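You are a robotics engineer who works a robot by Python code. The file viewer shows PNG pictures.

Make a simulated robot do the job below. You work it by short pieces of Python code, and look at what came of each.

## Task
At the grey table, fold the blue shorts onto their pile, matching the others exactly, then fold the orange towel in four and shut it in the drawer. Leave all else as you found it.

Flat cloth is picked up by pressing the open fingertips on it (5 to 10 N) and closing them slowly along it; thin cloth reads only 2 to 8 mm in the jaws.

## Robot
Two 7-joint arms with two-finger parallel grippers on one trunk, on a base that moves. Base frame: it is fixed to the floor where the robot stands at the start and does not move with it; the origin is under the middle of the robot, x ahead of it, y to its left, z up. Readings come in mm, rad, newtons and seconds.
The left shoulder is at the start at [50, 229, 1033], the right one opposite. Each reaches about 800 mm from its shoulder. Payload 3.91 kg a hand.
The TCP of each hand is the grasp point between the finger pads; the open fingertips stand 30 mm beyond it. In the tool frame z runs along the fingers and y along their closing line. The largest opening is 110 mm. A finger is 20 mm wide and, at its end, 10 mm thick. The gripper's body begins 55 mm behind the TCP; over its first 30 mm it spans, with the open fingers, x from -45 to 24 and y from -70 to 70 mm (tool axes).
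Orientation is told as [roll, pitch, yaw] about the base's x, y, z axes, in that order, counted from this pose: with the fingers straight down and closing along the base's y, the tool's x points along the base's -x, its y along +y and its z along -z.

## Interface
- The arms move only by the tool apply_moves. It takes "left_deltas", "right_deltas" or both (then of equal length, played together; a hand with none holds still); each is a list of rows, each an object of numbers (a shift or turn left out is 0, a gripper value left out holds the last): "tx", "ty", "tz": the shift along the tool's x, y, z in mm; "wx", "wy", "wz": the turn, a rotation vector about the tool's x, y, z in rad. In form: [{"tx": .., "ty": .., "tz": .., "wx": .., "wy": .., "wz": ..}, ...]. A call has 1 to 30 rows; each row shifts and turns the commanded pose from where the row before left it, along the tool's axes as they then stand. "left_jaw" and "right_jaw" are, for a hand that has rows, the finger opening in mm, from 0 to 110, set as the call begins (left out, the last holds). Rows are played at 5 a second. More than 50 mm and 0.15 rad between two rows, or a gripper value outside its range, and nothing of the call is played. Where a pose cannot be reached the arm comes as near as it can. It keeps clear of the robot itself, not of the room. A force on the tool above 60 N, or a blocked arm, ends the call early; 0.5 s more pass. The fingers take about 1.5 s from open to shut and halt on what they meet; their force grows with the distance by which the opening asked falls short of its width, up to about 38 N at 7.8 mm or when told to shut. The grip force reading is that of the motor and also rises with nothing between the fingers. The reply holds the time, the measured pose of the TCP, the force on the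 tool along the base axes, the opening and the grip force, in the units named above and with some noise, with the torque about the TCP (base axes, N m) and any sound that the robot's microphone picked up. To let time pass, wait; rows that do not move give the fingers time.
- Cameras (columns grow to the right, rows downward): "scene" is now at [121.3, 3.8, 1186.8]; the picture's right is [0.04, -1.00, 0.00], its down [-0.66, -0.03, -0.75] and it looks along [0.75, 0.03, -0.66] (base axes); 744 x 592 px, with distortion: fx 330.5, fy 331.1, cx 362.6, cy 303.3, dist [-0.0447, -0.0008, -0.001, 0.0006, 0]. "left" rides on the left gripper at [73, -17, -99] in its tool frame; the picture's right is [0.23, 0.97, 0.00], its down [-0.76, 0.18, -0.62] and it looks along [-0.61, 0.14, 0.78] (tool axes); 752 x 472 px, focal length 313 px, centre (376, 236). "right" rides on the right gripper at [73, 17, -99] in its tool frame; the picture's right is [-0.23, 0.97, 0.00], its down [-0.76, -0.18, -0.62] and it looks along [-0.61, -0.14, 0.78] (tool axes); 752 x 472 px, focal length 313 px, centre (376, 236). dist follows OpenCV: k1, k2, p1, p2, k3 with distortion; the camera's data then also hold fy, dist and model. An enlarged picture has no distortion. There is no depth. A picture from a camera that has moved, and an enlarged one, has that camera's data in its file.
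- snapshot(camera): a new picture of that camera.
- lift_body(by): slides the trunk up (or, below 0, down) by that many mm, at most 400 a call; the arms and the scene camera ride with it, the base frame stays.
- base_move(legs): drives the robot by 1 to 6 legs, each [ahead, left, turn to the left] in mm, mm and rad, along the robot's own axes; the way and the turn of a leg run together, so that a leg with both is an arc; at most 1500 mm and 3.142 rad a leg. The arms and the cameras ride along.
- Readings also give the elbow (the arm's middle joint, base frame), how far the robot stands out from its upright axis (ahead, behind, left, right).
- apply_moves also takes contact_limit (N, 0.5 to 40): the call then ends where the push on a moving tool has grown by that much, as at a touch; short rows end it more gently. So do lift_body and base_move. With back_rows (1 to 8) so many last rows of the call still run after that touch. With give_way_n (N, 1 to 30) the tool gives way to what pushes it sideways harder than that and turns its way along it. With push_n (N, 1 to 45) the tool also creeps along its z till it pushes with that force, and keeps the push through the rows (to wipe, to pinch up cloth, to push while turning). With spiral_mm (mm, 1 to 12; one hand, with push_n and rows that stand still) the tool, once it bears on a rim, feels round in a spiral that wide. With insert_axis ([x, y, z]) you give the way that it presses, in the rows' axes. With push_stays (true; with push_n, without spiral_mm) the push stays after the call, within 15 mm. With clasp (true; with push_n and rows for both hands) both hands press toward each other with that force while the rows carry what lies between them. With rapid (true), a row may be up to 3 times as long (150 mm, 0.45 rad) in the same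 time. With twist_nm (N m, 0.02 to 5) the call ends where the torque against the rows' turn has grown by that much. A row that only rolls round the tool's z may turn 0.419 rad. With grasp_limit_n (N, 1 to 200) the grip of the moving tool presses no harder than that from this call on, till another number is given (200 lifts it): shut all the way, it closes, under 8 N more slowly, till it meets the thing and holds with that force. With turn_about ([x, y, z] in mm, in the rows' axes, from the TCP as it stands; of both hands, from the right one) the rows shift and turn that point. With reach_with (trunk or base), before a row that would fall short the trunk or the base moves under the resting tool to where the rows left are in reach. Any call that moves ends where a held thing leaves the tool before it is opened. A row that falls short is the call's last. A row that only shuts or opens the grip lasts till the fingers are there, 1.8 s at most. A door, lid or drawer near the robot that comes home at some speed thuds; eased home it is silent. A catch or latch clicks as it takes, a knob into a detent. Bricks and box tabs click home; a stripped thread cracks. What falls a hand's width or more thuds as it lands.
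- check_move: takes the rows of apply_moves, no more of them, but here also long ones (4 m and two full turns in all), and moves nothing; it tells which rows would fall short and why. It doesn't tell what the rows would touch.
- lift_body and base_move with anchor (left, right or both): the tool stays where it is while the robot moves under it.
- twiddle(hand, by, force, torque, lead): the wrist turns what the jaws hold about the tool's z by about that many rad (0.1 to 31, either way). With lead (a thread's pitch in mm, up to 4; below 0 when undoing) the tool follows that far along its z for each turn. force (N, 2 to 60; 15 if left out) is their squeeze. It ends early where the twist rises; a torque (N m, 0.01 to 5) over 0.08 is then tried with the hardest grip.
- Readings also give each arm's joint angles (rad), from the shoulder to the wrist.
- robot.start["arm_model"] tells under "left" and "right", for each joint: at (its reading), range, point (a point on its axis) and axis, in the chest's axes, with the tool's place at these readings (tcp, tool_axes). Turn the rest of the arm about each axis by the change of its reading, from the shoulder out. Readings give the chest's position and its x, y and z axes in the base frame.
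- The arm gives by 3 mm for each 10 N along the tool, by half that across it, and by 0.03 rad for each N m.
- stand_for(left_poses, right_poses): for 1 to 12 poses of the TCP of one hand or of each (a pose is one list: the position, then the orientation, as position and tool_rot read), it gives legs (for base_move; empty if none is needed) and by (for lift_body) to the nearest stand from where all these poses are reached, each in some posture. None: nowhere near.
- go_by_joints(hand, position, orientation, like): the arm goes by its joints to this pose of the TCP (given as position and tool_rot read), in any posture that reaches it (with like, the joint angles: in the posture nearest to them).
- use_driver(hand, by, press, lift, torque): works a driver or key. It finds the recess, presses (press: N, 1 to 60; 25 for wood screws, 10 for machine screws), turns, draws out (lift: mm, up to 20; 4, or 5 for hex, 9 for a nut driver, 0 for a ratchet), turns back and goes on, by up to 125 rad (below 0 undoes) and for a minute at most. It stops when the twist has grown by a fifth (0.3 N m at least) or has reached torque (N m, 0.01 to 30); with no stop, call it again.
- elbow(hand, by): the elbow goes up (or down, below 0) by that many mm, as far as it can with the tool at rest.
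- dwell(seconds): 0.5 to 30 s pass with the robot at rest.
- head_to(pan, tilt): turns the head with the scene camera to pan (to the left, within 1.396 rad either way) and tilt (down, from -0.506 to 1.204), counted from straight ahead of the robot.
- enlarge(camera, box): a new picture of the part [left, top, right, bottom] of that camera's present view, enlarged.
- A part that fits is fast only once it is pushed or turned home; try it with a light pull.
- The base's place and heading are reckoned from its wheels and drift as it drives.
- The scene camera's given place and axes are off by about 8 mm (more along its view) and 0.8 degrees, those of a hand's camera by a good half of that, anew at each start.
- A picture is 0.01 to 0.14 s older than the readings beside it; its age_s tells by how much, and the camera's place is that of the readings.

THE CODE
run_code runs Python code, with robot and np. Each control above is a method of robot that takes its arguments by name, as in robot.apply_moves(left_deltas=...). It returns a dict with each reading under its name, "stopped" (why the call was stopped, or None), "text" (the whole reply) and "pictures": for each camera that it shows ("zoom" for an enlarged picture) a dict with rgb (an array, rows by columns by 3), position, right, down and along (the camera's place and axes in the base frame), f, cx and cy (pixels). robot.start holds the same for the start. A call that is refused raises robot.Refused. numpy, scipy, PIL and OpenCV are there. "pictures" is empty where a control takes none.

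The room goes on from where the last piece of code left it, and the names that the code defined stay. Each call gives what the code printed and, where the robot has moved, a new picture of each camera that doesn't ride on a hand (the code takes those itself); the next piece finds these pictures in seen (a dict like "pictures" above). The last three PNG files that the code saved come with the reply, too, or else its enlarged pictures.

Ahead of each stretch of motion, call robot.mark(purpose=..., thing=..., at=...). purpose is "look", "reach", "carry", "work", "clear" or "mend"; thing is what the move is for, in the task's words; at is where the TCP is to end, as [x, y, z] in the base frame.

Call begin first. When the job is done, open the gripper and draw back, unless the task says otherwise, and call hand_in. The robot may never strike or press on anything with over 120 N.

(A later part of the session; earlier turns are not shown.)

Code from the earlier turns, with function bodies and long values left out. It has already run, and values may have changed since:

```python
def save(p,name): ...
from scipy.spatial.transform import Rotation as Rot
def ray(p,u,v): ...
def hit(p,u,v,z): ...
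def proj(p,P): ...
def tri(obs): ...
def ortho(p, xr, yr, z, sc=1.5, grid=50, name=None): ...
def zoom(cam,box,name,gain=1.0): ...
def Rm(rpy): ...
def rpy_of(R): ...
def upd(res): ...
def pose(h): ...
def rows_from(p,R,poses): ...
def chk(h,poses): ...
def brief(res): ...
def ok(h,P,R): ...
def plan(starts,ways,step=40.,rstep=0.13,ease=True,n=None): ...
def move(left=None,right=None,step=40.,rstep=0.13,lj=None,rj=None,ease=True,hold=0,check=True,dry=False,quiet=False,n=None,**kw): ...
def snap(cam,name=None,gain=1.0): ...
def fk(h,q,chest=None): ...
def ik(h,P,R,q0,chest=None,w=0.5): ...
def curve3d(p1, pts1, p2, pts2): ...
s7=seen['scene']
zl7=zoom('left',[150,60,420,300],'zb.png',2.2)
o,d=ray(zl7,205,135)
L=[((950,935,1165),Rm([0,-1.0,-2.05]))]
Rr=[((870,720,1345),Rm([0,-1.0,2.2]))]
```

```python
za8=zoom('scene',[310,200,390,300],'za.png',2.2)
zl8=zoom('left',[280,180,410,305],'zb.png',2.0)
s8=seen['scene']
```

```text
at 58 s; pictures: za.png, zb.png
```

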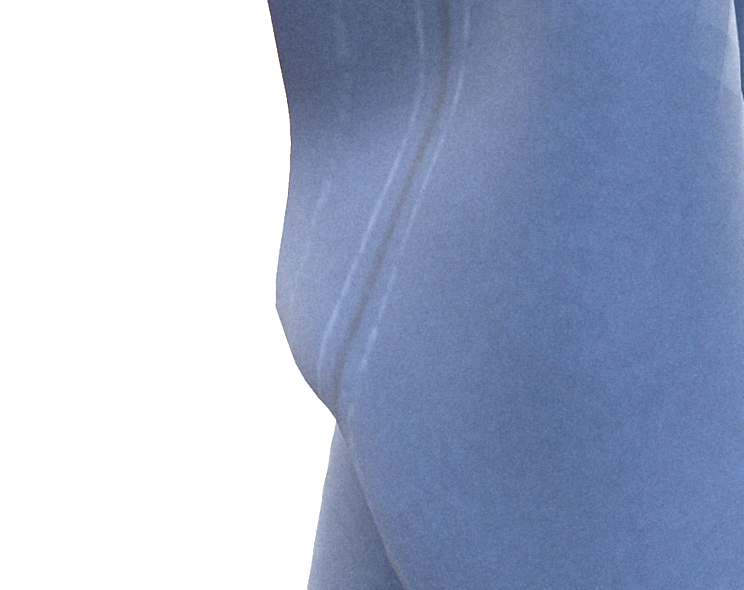

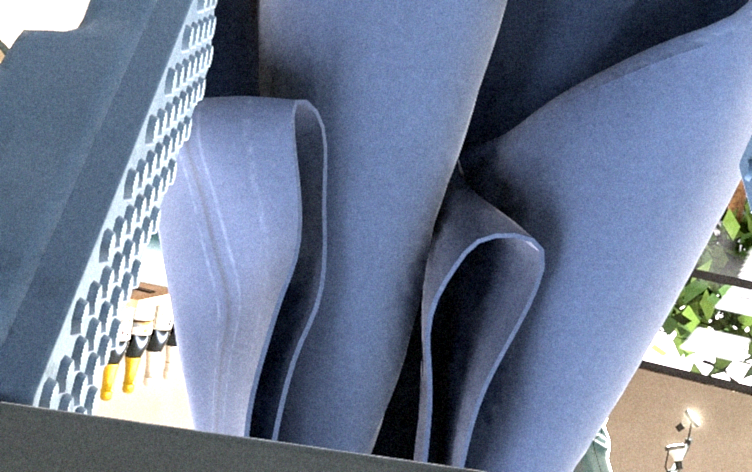

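```python
A,e=tri([(za8,277,305),(zl8,299,102)]); print(A,e)
S,e=tri([(za8,333,402),(zl8,180,120)]); print(S,e)
def curve3dg(p1,pts1,p2,pts2,rng=(100,700)):
    pts2=np.array(pts2,float); t=np.linspace(0,len(pts2)-1,400)
    d=np.stack([np.interp(t,np.arange(len(pts2)),pts2[:,k]) for k in (0,1)],-1); out=[]
    for u,v in pts1:
        o,dd=ray(p1,u,v); P=o+np.outer(np.arange(*rng,0.5),dd); uv=proj(p2,P)
        D=np.linalg.norm(uv[:,None]-d[None],axis=-1); i,j=np.unravel_index(D.argmin(),D.shape)
        print((u,v),P[i],round(D.min(),1)); out.append(P[i])
    return np.array(out)
curve3dg(zl8,[(296,110),(299,180),(298,245),(270,320),(250,420)],za8,[(277,320),(277,305),(280,250),(290,170),(289,110),(268,0),(240,-150)])
curve3dg(zl8,[(187,150),(205,215),(228,300),(222,420)],za8,[(330,420),(333,402),(345,345),(400,210),(440,100),(445,0),(440,-150)])
print(zl8['position'])
o,d=ray(zl8,510,237); print([o+d*t for t in (240,270,300)])
```

```text
[ 854.21  797.35 1171.18] [[-9.4, 35.8], [14.9, 25.2]]
[ 814.3   786.76 1181.46] [[-11.0, 32.7], [13.3, 18.9]]
(296, 110) [ 849.11  798.31 1167.98] 52.9
(299, 180) [ 851.19  794.47 1184.8 ] 0.4
(298, 245) [ 852.97  792.36 1200.87] 0.4
(270, 320) [ 847.83  790.26 1221.58] 0.2
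(250, 420) [ 848.65  792.77 1247.13] 0.5
(187, 150) [ 812.33  785.81 1184.79] 7.8
(205, 215) [ 817.87  780.81 1201.21] 0.6
(228, 300) [ 823.52  771.25 1224.13] 0.6
(222, 420) [ 824.6   765.03 1259.35] 1.1
[ 991.1 1050.9 1156.3]
[array([ 917.12,  824.16, 1183.02]), array([ 907.87,  795.81, 1186.36]), array([ 898.63,  767.47, 1189.7 ])]
at 58 s; pictures: none, as the robot has not moved
```

```python
robot.mark(purpose='reach',thing='waistband corner of the blue shorts',at=[853,793,1195])
Rl=Rm([0,-1.45,-2.4]); G=np.array([853,793,1195.])
move(left=[(G-Rl[:,2]*75,Rl)],step=25,rstep=0.1,lj=44,hold=1)
l9=snap('left','l.png',1.8)
zl9=zoom('left',[270,110,490,300],'zb.png',2.0)
za9=zoom('scene',[270,170,410,300],'za.png',2.0)
print(proj(zl9,[A,G]))
```

```text
t 60.2 stopped None
  left [907.8, 842.9, 1204.1] [0.003, -1.442, -2.405] F [-0.4, 0.6, 0.8] gap 44.0 0.0 elb [787.0, 1115.1, 1185.1]
  right [869.8, 719.3, 1345.7] [-0.007, -0.997, 2.208] F [-0.4, 1.4, -3.5] gap 5.9 6.3 elb [770.1, 445.0, 1272.1]
  base [444.3, 785.1, -0.053] chest z 1252.8
   ["left joints allow a turn about the tool's z of: [1.745, -4.538]"]
[[378.58  -1.41]
 [364.16 102.89]]
at 62 s; pictures: scene, l.png, zb.png, za.png
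```

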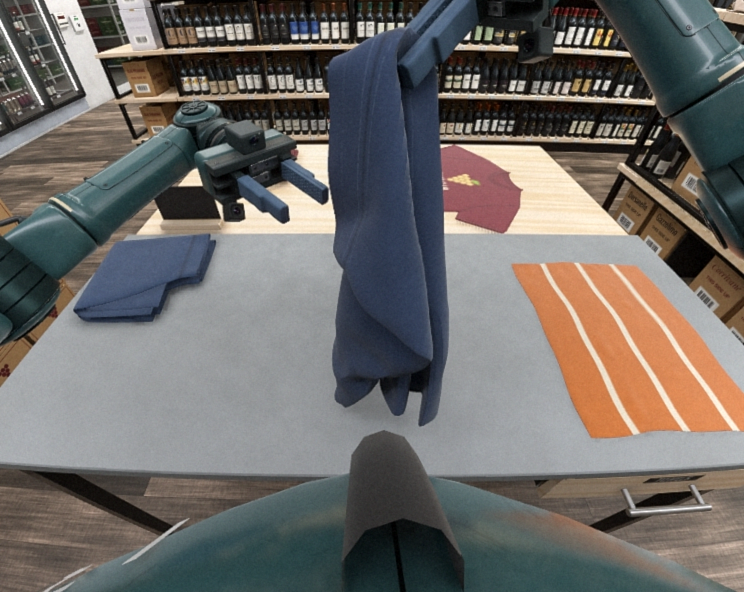

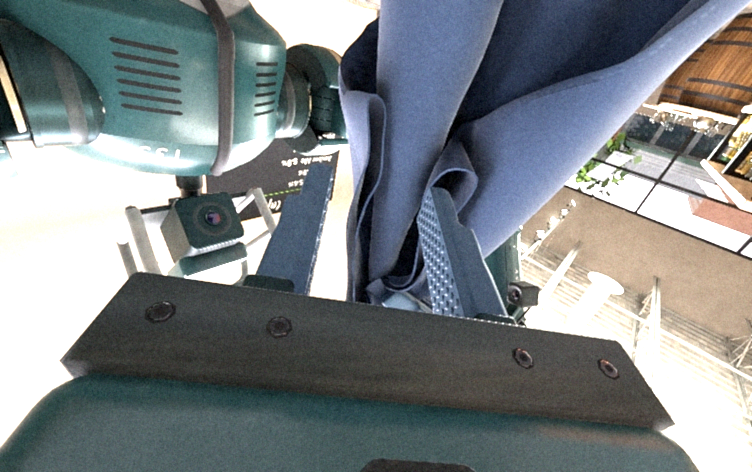

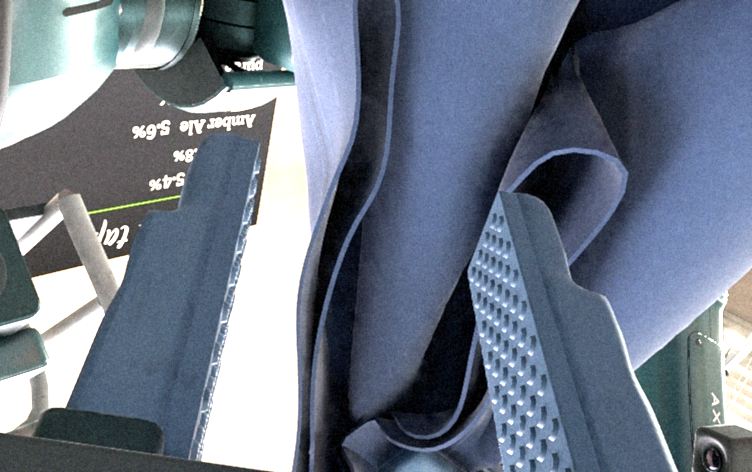

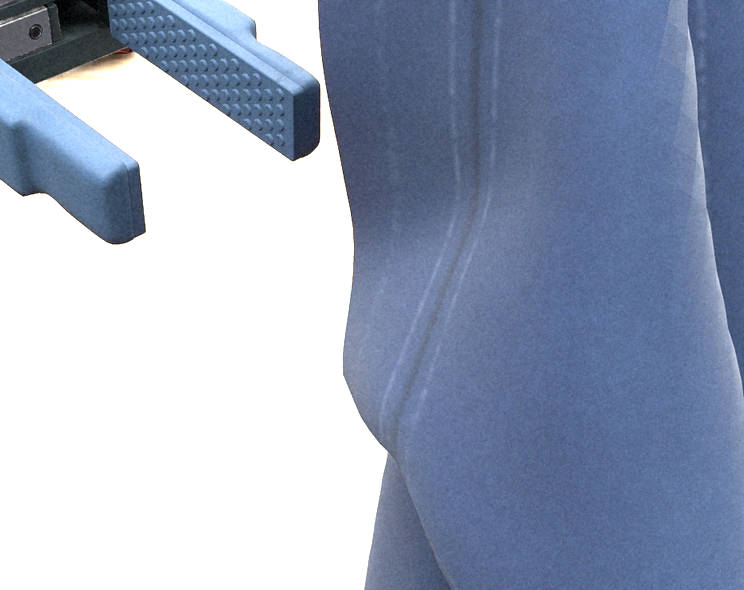

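```python
A2,e=tri([(l9,375,94),(zl8,305,101)]); print('A',A2,e)
B2,e=tri([(zl9,580,150),(zl8,510,235)]); print('B',B2,e)
A3,e=tri([(l9,370,94),(za9,344,374)]); print('A scene',A3,e)
p,R=pose('left')
for nm,P in (('A',A2),('A3',A3),('B',B2)): print(nm,R.T@(P-p))
# fingertip check of the scene camera
for sy in (-1,1):
    tip=p+R@np.array([0,sy*27,30]); print(proj(za9,tip))
```

```text
A [ 853.75  803.5  1164.61] [[0.1, 1.4], [-0.4, -2.7]]
B [ 901.36  776.31 1188.13] [[0.1, 0.3], [-0.2, -0.1]]
A scene [ 853.11  799.04 1170.46] [[7.7, 13.4], [-12.5, 28.4]]
A [30.62 -7.34 71.  ]
A3 [24.37 -4.47 73.7 ]
B [ 9.48 44.85 51.28]
[[140.97 271.69]]
[[311.91 188.34]]
at 62 s; pictures: none, as the robot has not moved
```

```python
Gt=p+R@np.array([6,-11,74])
move(left=[(p+R@np.array([4,-10,30]),R),(Gt,R)],step=20,quiet=True)
l10=snap('left','l.png',1.8)
res=upd(robot.apply_moves(left_deltas=[dict(tx=0.)]*5,left_jaw=0)); brief(res)
l11=snap('left','zb.png',1.8)
za9=zoom('scene',[270,170,410,300],'za.png',2.0)
```

```text
t 66.8 stopped None
  left [847.1, 802.4, 1188.8] [-0.023, -1.447, -2.377] F [-0.4, 0.6, 0.9] gap 3.0 38.3 elb [769.9, 1130.1, 1151.0]
  right [869.8, 719.6, 1345.7] [-0.007, -0.997, 2.208] F [-0.4, 1.7, -3.4] gap 5.9 6.0 elb [769.1, 444.9, 1272.0]
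  base [444.3, 785.1, -0.053] chest z 1253.0
   ["left joints allow a turn about the tool's z of: [1.92, -4.538]"]
at 69 s; pictures: scene, l.png, zb.png, za.png
```

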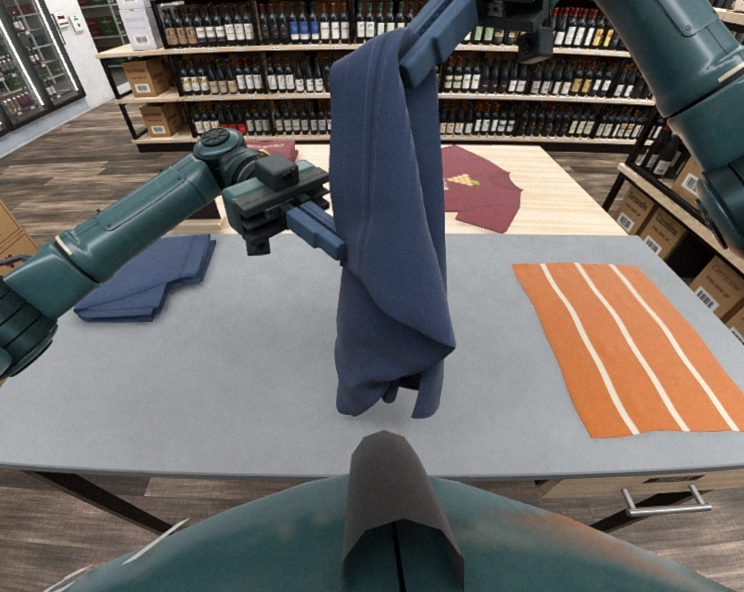

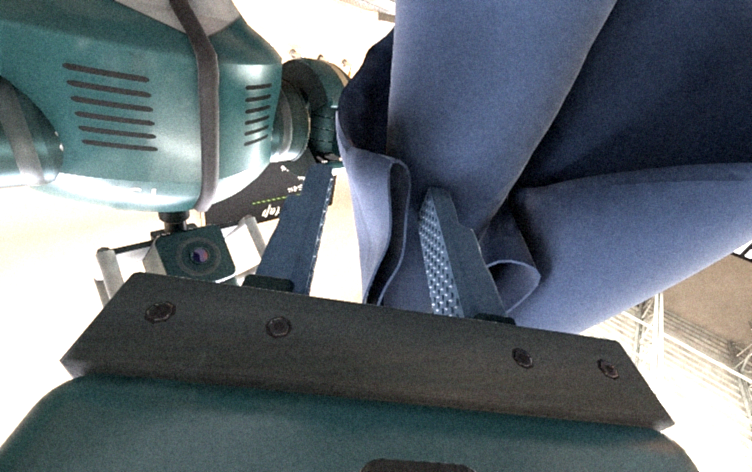

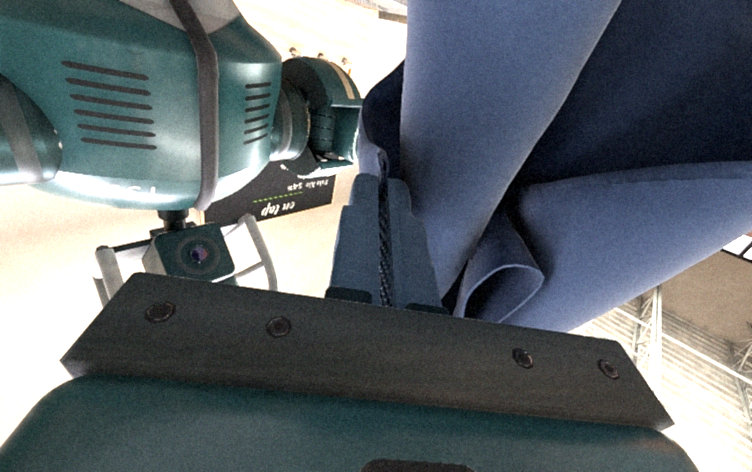

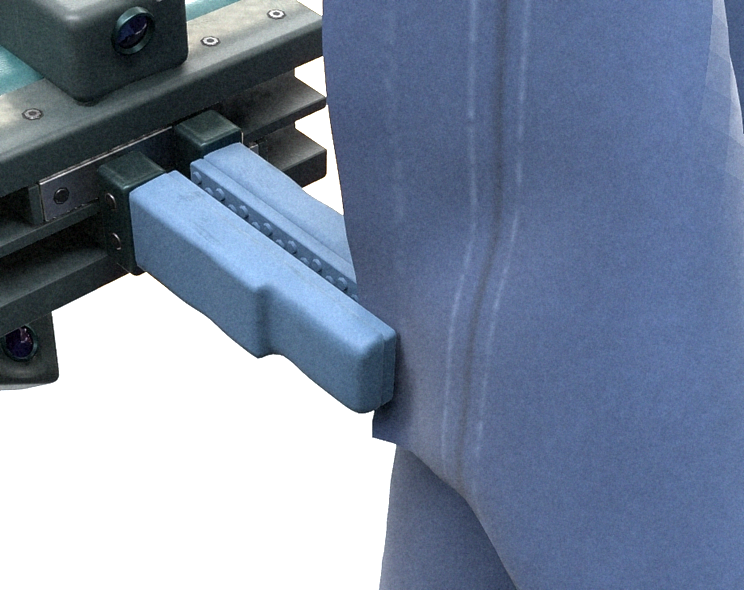

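```python
def Ry(a): return Rot.from_euler('y',a).as_matrix()
def Rx(a): return Rot.from_euler('x',a).as_matrix()
def Rz(a): return Rot.from_euler('z',a).as_matrix()
TH=-0.057
def RL(tilt,roll=0): return Rz(TH)@Ry(-tilt)@Rx(roll)@Rm([0,0,-np.pi/2])
def RR(tilt,roll=0): return Rz(TH)@Ry(-tilt)@Rx(roll)@Rm([0,0,np.pi/2])
for zz,tl in ((1380,0.8),(1380,1.0),(1420,1.0)):
    L=[((880,860,1260),Rz(TH)@Rm([0,-0.9,-1.7])),((930,885,zz),RL(tl))]
    Rr=[((890,715,1335),Rm([0,-1.0,1.8])),((930,725,1320),Rm([0,-1.1,1.4]))]
    move(left=L,right=Rr,dry=True)
```

```text
18 rows: every row is in reach
19 rows: every row is in reach
19 rows: every row is in reach
at 73 s; pictures: scene
```

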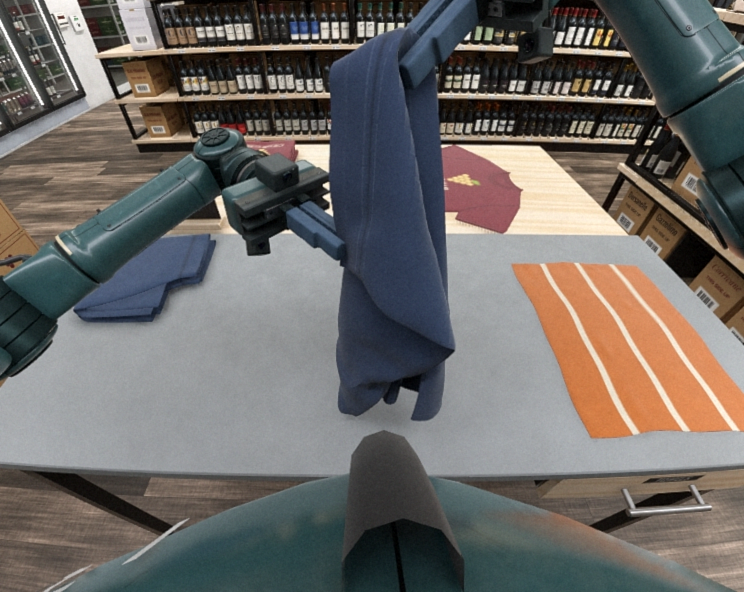

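```python
robot.mark(purpose='work',thing='blue shorts',at=[930,885,1380])
L=[((880,860,1260),Rz(TH)@Rm([0,-0.9,-1.7])),((930,885,1380),RL(0.85))]
Rr=[((890,715,1335),Rm([0,-1.0,1.8])),((935,735,1300),Rm([0,-1.1,1.4]))]
move(left=L,right=Rr,step=25,rstep=0.1,hold=2)
l11=snap('left','zb.png',1.6)
za9=zoom('scene',[200,0,520,300],'za.png',1.8)
```

```text
t 77.7 stopped None
  left [930.1, 885.8, 1379.7] [0.848, -0.007, -1.631] F [-0.2, -0.7, -1.0] gap 3.0 38.2 elb [735.1, 1167.0, 1388.1]
  right [934.7, 734.4, 1300.3] [0.005, -1.099, 1.396] F [-0.4, 1.7, -1.9] gap 5.9 6.1 elb [732.0, 374.1, 1235.9]
  base [444.3, 785.1, -0.053] chest z 1253.2
   ["left joints allow a turn about the tool's z of: [2.618, -3.491]", "right joints allow a turn about the tool's z of: [4.014, -2.618]"]
at 80 s; pictures: scene, zb.png, za.png
```

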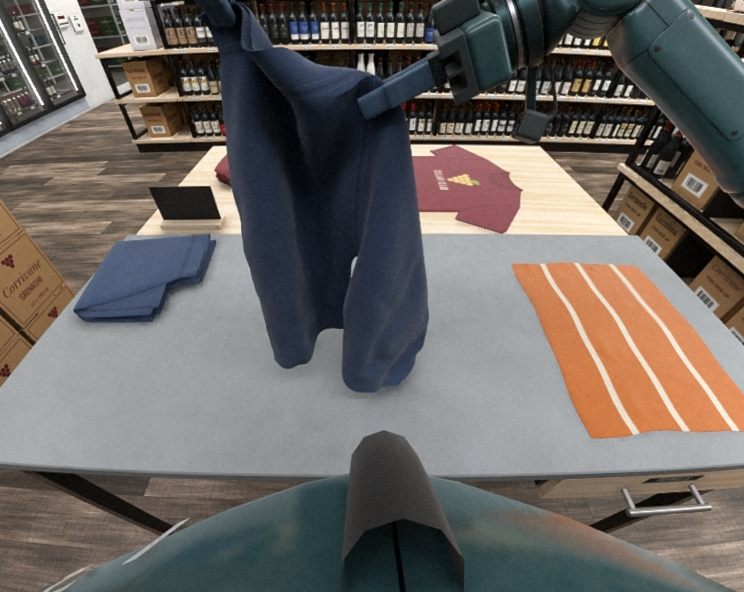

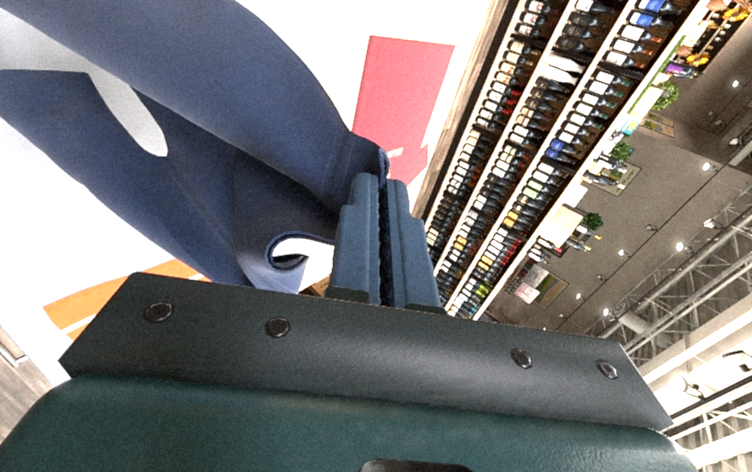

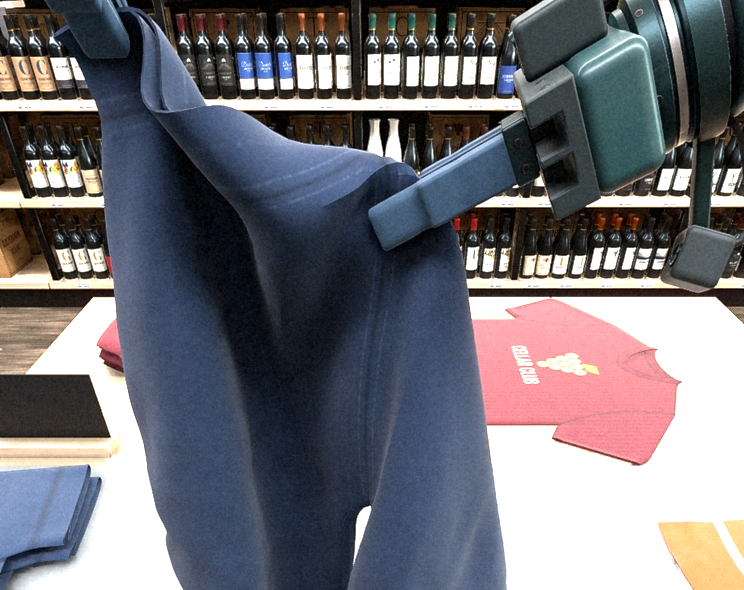

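```python
robot.mark(purpose='reach',thing='other waistband corner of the blue shorts',at=[940,590,1070])
p,R=pose('right')
res=upd(robot.apply_moves(right_deltas=[dict(tx=0.)]*3,right_jaw=50))
move(right=[(p-R[:,2]*80,R),((945,590,1200),Rm([0,-1.2,1.5])),((945,590,1080),Rm([0,-1.3,1.5]))],step=35,hold=4)
r12=snap('right','r.png',1.5)
za12=zoom('scene',[150,0,470,420],'za.png',1.8)
```

```text
t 86.5 stopped None
  left [930.2, 885.9, 1378.9] [0.848, -0.005, -1.632] F [0.0, -0.7, -2.1] gap 3.0 37.7 elb [735.1, 1167.0, 1388.1]
  right [945.1, 591.2, 1079.5] [0.004, -1.296, 1.503] F [-0.2, 2.0, -0.6] gap 49.6 0.2 elb [643.1, 330.0, 1114.0]
  base [444.3, 785.1, -0.053] chest z 1254.6
   ["right joints allow a turn about the tool's z of: [4.712, -1.745]"]
at 87 s; pictures: scene, r.png, za.png
```

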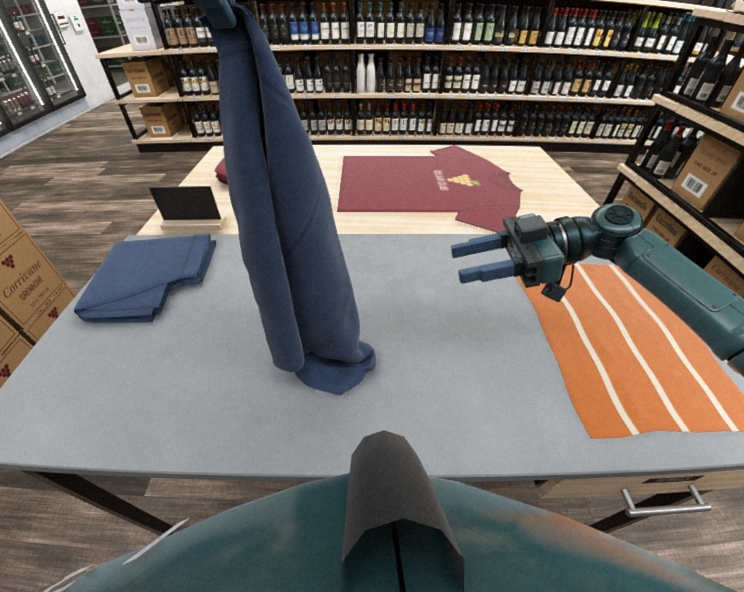

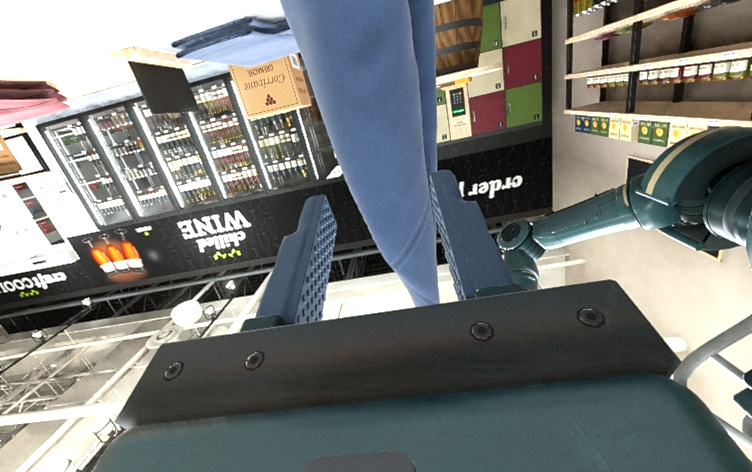

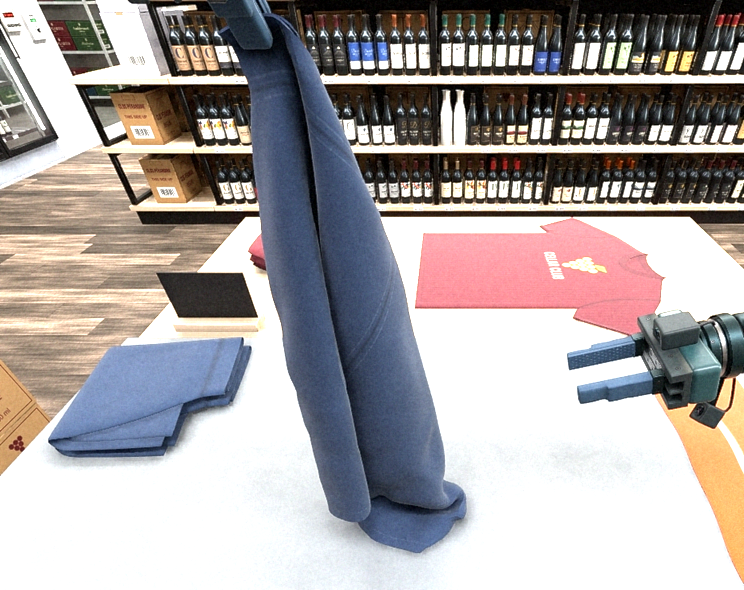

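```python
l12=snap('left','l.png',1.5)
zl12=zoom('left',[60,0,400,280],'zb.png',1.8)
for zz in (1500,1530):
  for a in (-1.6,-2.0):
    L=[((900,870,zz),Rz(a)@RL(1.1))]
    move(left=L,dry=True)
```

```text
14 rows: every row is in reach
17 rows: every row is in reach
14 rows: every row is in reach
17 rows: every row is in reach
at 87 s; pictures: scene, l.png, zb.png
```

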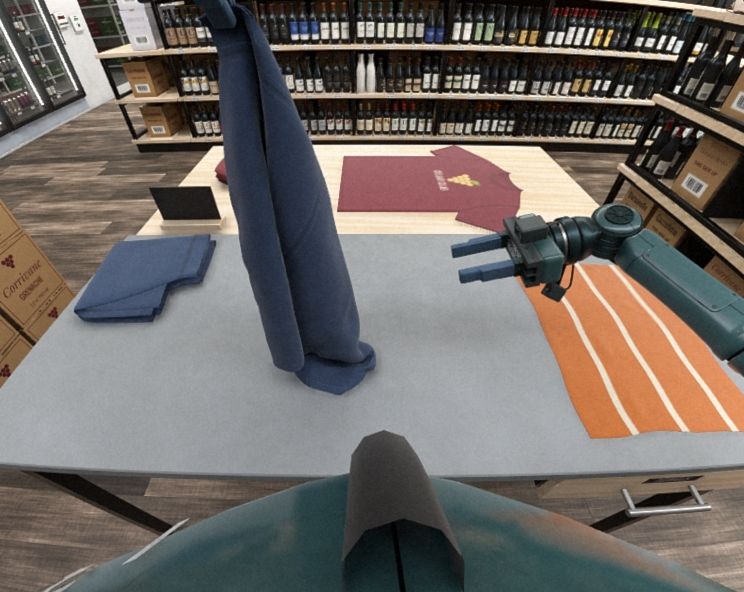

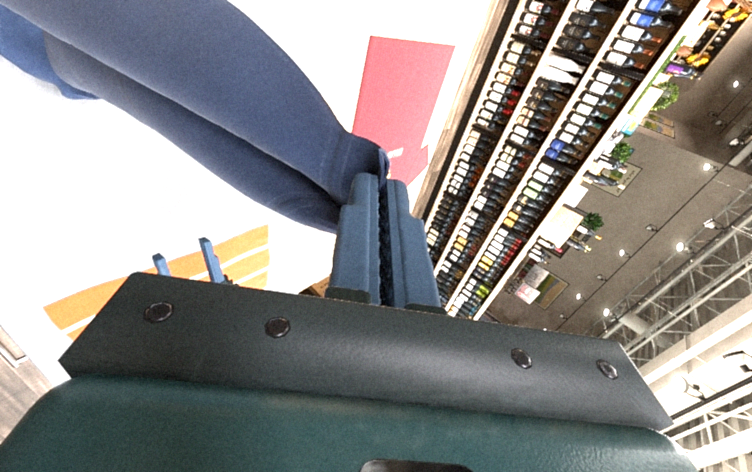

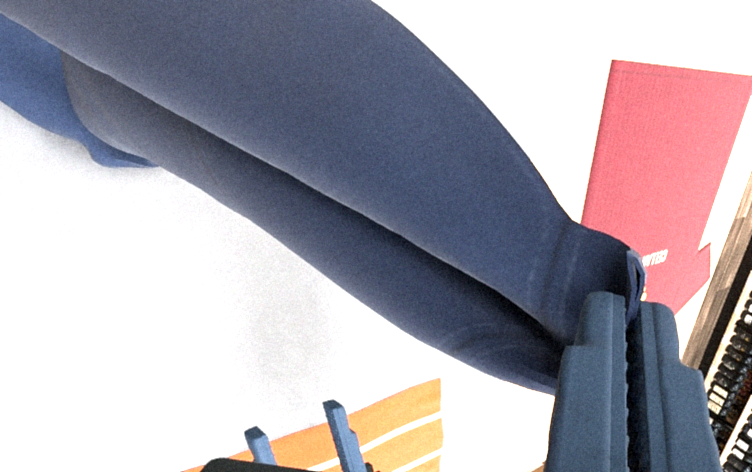

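```python
robot.mark(purpose='work',thing='blue shorts',at=[900,850,1530])
L=[((920,870,1480),Rz(-0.4)@RL(1.0)),((900,850,1530),Rz(-1.9)@RL(1.1))]
Rr=[((930,580,1110),Rm([0,-1.25,1.5])),((905,570,1150),Rm([0,-1.2,1.55]))]
move(left=L,right=Rr,step=30,rstep=0.1,hold=6)
r13=snap('right','r.png',1.5)
za13=zoom('scene',[150,0,520,420],'za.png',1.8)
```

```text
t 92.3 stopped None
  left [899.5, 849.1, 1530.7] [1.096, 0.0, 2.754] F [-0.2, 0.3, -1.8] gap 2.6 38.2 elb [777.1, 1064.1, 1389.0]
  right [904.7, 569.3, 1149.6] [0.003, -1.208, 1.541] F [-0.1, 2.0, -0.7] gap 49.6 0.1 elb [621.9, 295.8, 1154.1]
  base [444.3, 785.1, -0.053] chest z 1254.2
   ["left joints allow a turn about the tool's z of: [0.698, -5.411]", "right joints allow a turn about the tool's z of: [4.538, -1.92]"]
at 95 s; pictures: scene, r.png, za.png
```

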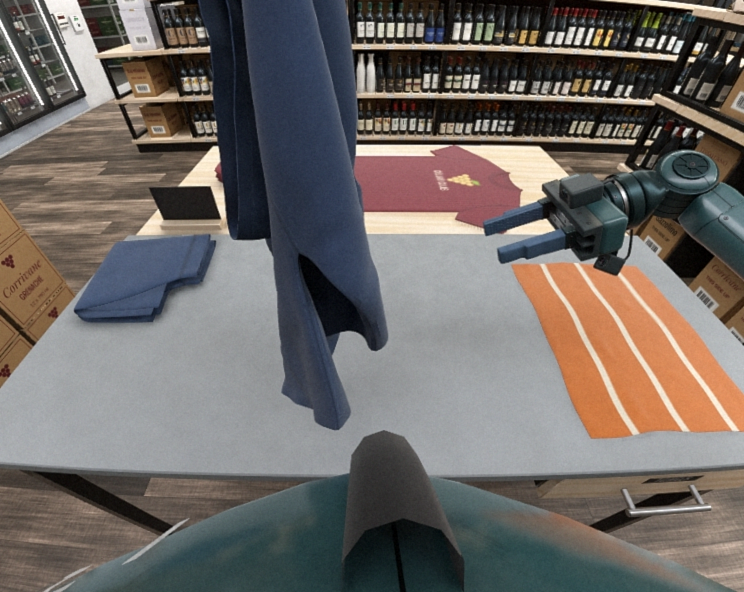

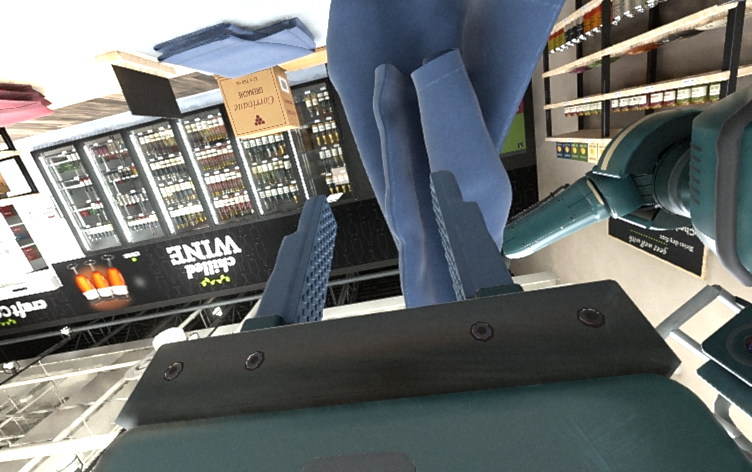

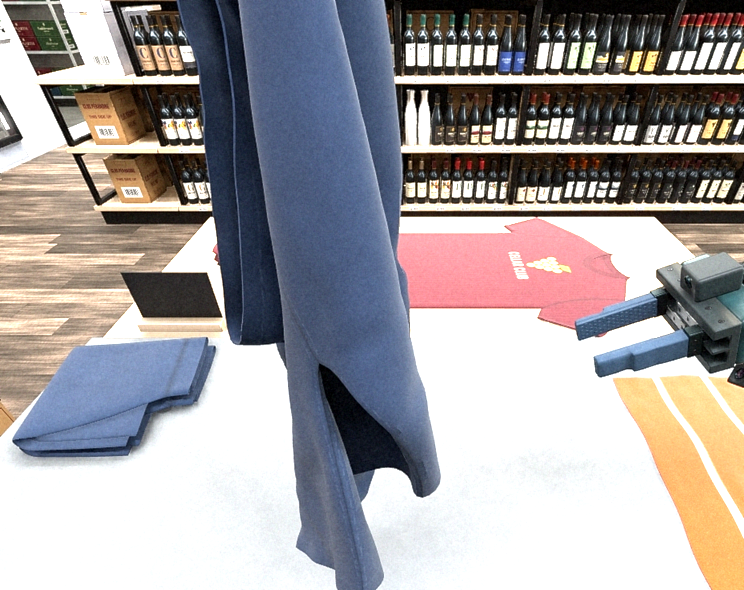

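```python
s13=seen['scene']
za13=zoom('scene',[180,100,330,270],'za.png',2.8)
zb13=zoom('scene',[170,0,380,140],'zb.png',2.6)
zc13=zoom('right',[320,10,520,200],'zc.png',1.6)
```

```text
at 100 s; pictures: za.png, zb.png, zc.png
```

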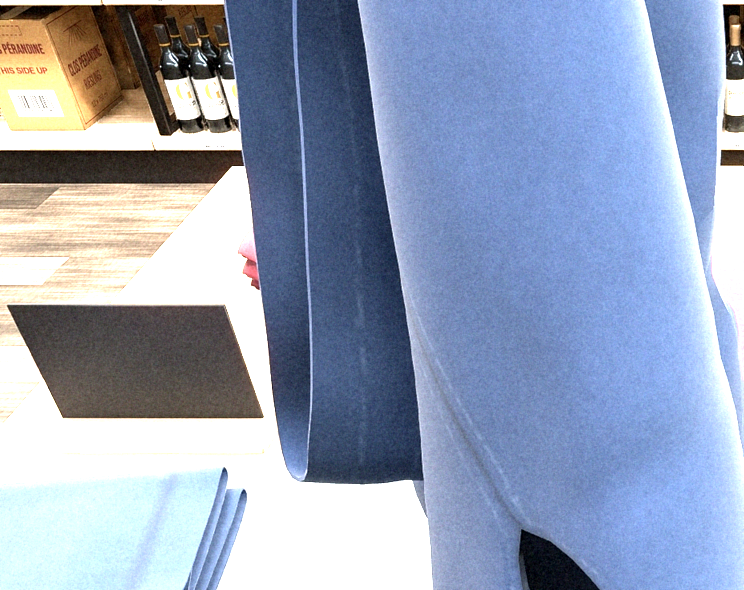

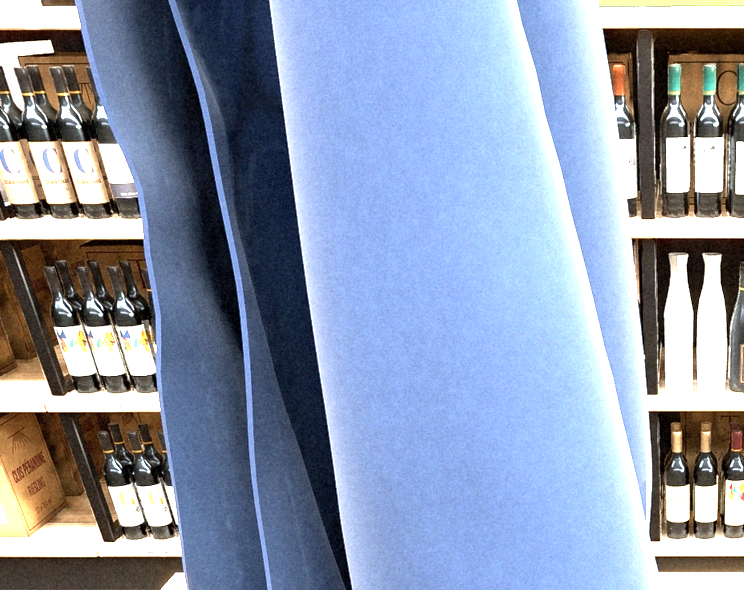

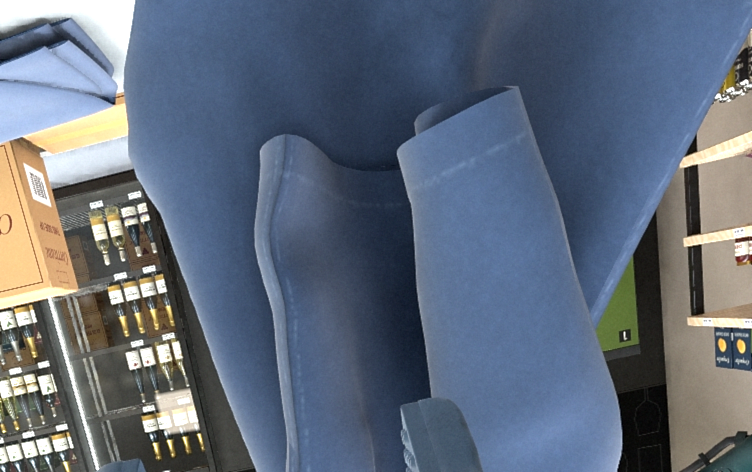

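```python
robot.mark(purpose='reach',thing='other waistband corner of the blue shorts',at=[872,650,1165])
L=[((980,860,1530),Rz(0.3)@RL(1.1))]
Rr=[((872,650,1165),Rm([0,-1.2,1.15]))]
move(left=L,right=Rr,step=30,rstep=0.095,hold=4)
res=upd(robot.dwell(seconds=1.0))
r14=snap('right','r.png',1.5)
za14=zoom('scene',[220,60,480,360],'za.png',2.0)
```

```text
t 107.1 stopped None
  left [979.8, 860.2, 1530.4] [1.103, -0.002, -1.323] F [0.0, -1.0, -2.7] gap 3.0 37.8 elb [722.1, 1061.8, 1466.0]
  right [871.8, 650.7, 1165.2] [0.003, -1.199, 1.147] F [-0.1, 1.7, -0.3] gap 49.6 0.1 elb [595.9, 274.8, 1177.0]
  base [444.3, 785.1, -0.053] chest z 1252.9
   ["left joints allow a turn about the tool's z of: [2.618, -3.665]", "right joints allow a turn about the tool's z of: [4.189, -2.618]"]
at 111 s; pictures: scene, r.png, za.png
```

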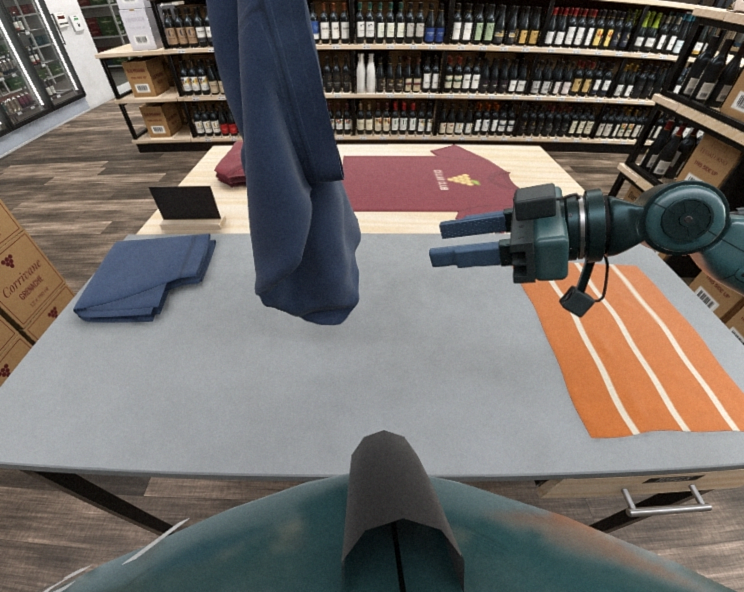

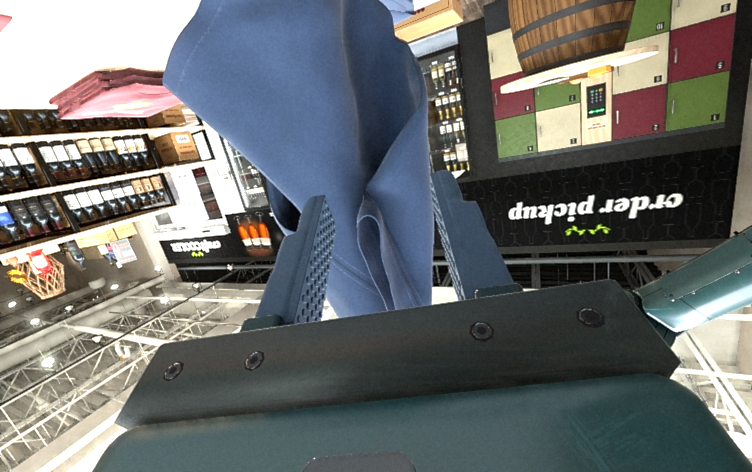

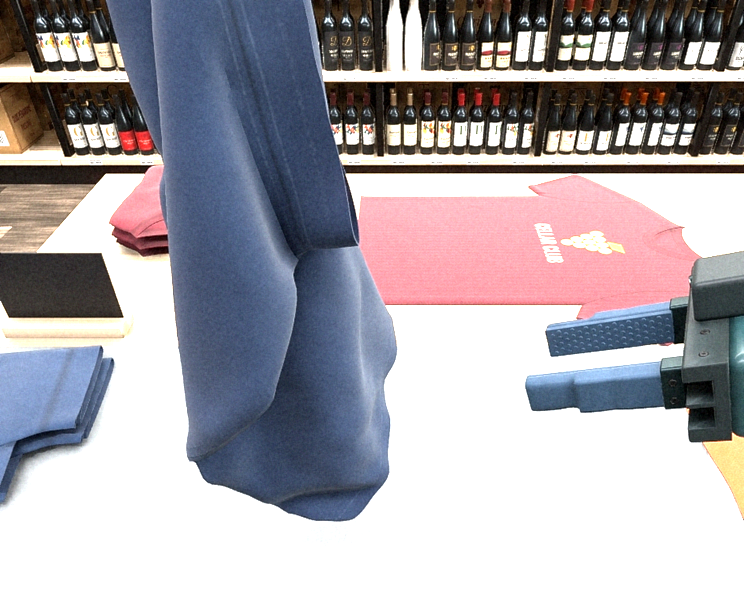

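```python
zr14=zoom('right',[320,170,430,300],'zb.png',1.8)
za15=zoom('scene',[290,110,370,200],'za.png',2.4)
r15=snap('right')
print(tri([(za14,358,244),(r14,368,217)]))
print(np.abs(r15['rgb'][150:300,330:430].astype(int)-r14['rgb'][150:300,330:430]).mean())
```

```text
(array([ 967.64,  786.57, 1202.21]), [[-3.3, 7.4], [-2.1, 5.2]])
3.7365333333333335
at 113 s; pictures: zb.png, za.png
```

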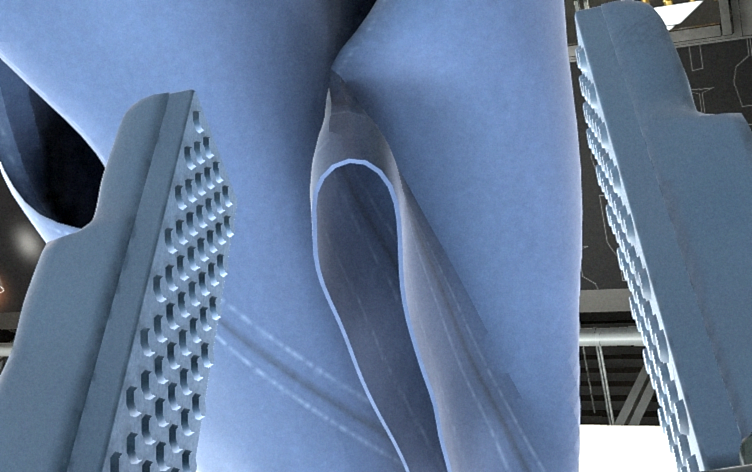

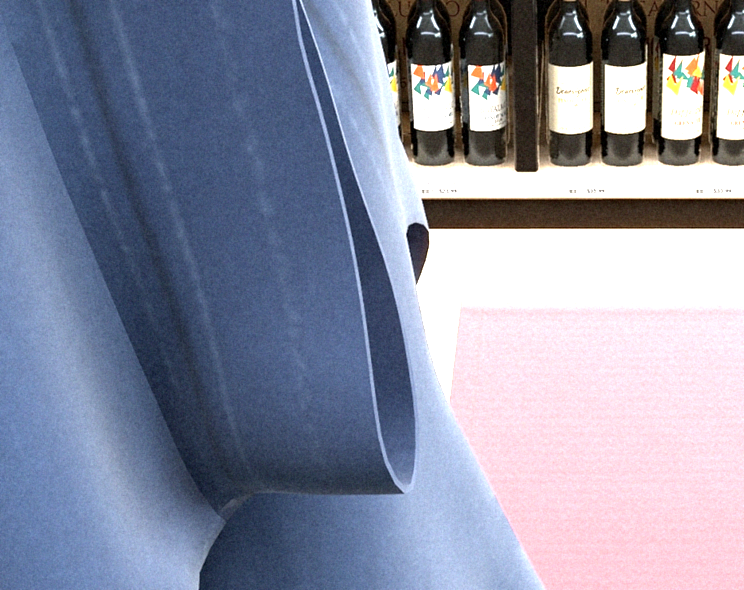

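```python
B,e=tri([(za15,405,490),(zr14,355,161)]); print(B,e)
S,e=tri([(za15,222,512),(zr14,333,75)]); print(S,e)
U=curve3dg(zr14,[(400,300),(440,465)],za15,[(395,470),(372,380),(350,240),(320,100),(298,0),(270,-150)])
d=S-B; print('heading',np.arctan2(d[1],d[0]),d)
```

```text
[ 968.96  794.96 1198.91] [[-4.3, 9.7], [-3.2, 7.2]]
[ 996.03  835.88 1182.  ] [[-2.9, 8.1], [-2.6, 5.5]]
(400, 300) [ 966.6   800.07 1238.93] 0.9
(440, 465) [ 970.61  807.94 1295.69] 0.7
heading 0.9865012732934002 [ 27.06  40.92 -16.91]
at 113 s; pictures: none, as the robot has not moved
```

```python
Rr_=Rm([0,-1.28,1.02]); G=B+Rr_@np.array([-22,0,3])
robot.mark(purpose='reach',thing='other waistband corner of the blue shorts',at=[float(x) for x in G])
move(right=[(G-Rr_[:,2]*70,Rr_),(G,Rr_)],step=25,hold=1)
r16=snap('right','r.png',1.6)
za16=zoom('scene',[290,110,400,210],'za.png',2.2)
```

```text
t 116.0 stopped None
  left [979.9, 860.4, 1530.4] [1.103, -0.002, -1.323] F [-0.2, -1.0, -2.6] gap 3.0 38.3 elb [722.1, 1063.0, 1467.0]
  right [972.5, 803.3, 1219.7] [-0.009, -1.276, 1.03] F [0.0, 1.3, -0.5] gap 49.6 0.1 elb [738.4, 401.0, 1175.0]
  base [444.3, 785.1, -0.053] chest z 1253.7
   ["right joints allow a turn about the tool's z of: [3.491, -6.283]"]
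at 118 s; pictures: scene, r.png, za.png
```

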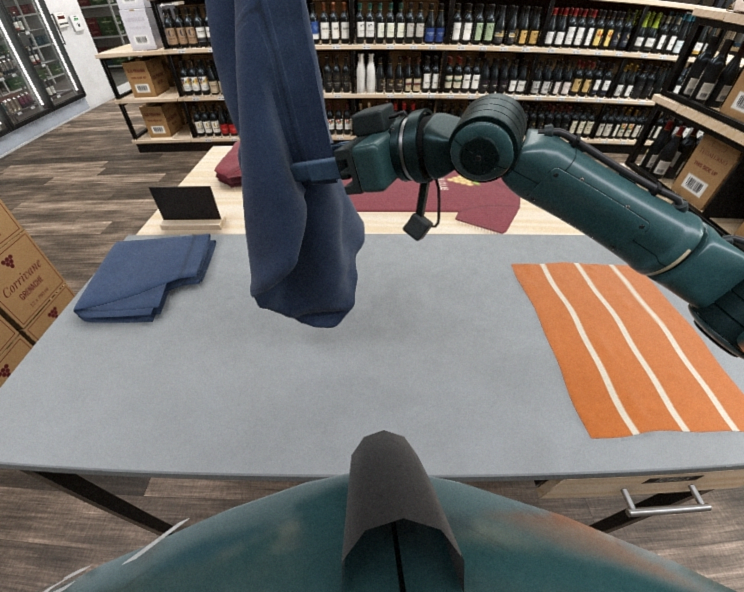

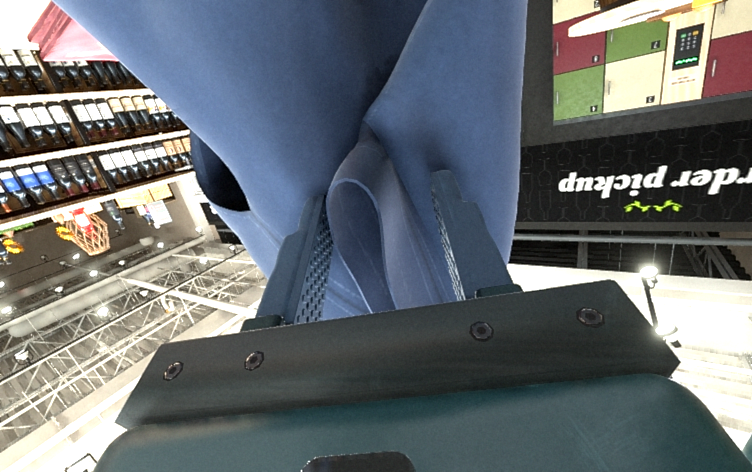

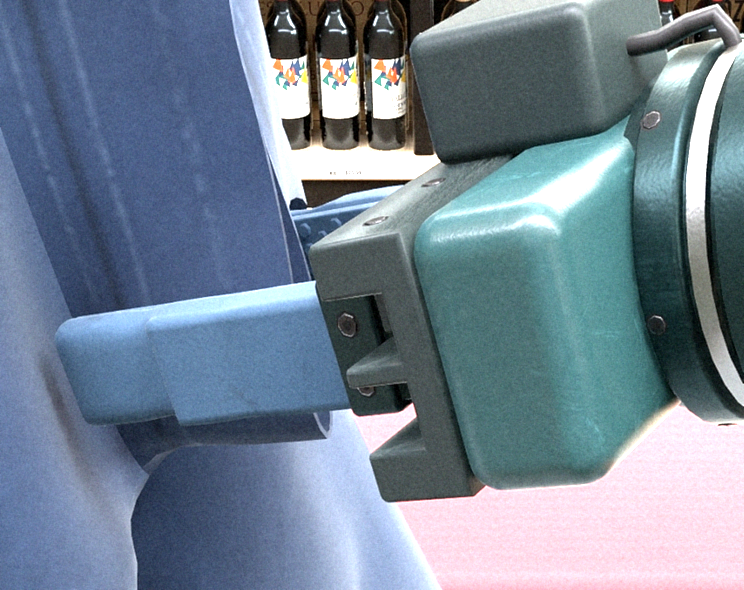

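```python
res=upd(robot.apply_moves(right_deltas=[dict(tx=0.)]*5,right_jaw=0)); brief(res)
assert 2<res['right_finger_gap']<5
robot.mark(purpose='work',thing='blue shorts',at=[930,620,1350])
L=[((930,945,1350),RL(0.8))]
Rr=[((912,625,1350),RR(0.8))]
move(left=L,right=Rr,step=25,rstep=0.1,hold=4)
za17=zoom('scene',[150,0,560,400],'za.png',1.7)
```

```text
t 121.9 stopped None
  left [979.9, 860.4, 1530.3] [1.103, -0.002, -1.323] F [-0.1, -1.0, -2.6] gap 3.0 37.7 elb [722.1, 1063.0, 1467.0]
  right [972.7, 802.4, 1219.3] [-0.012, -1.276, 1.032] F [-0.2, 1.7, -0.4] gap 3.0 38.2 elb [738.1, 399.9, 1174.9]
  base [444.3, 785.1, -0.053] chest z 1253.7
   ["right joints allow a turn about the tool's z of: [3.491, -6.283]"]
t 127.1 stopped None
  left [929.7, 944.1, 1350.4] [0.801, 0.002, -1.625] F [0.0, -0.8, -1.0] gap 3.0 38.0 elb [709.0, 1214.0, 1364.1]
  right [910.9, 625.1, 1349.0] [-0.801, -0.001, 1.51] F [0.4, 0.4, -1.0] gap 3.0 37.8 elb [701.8, 365.9, 1362.8]
  base [444.3, 785.1, -0.053] chest z 1253.9
   ["left joints allow a turn about the tool's z of: [2.443, -3.491]", "right joints allow a turn about the tool's z of: [3.491, -2.618]"]
at 128 s; pictures: scene, za.png
```

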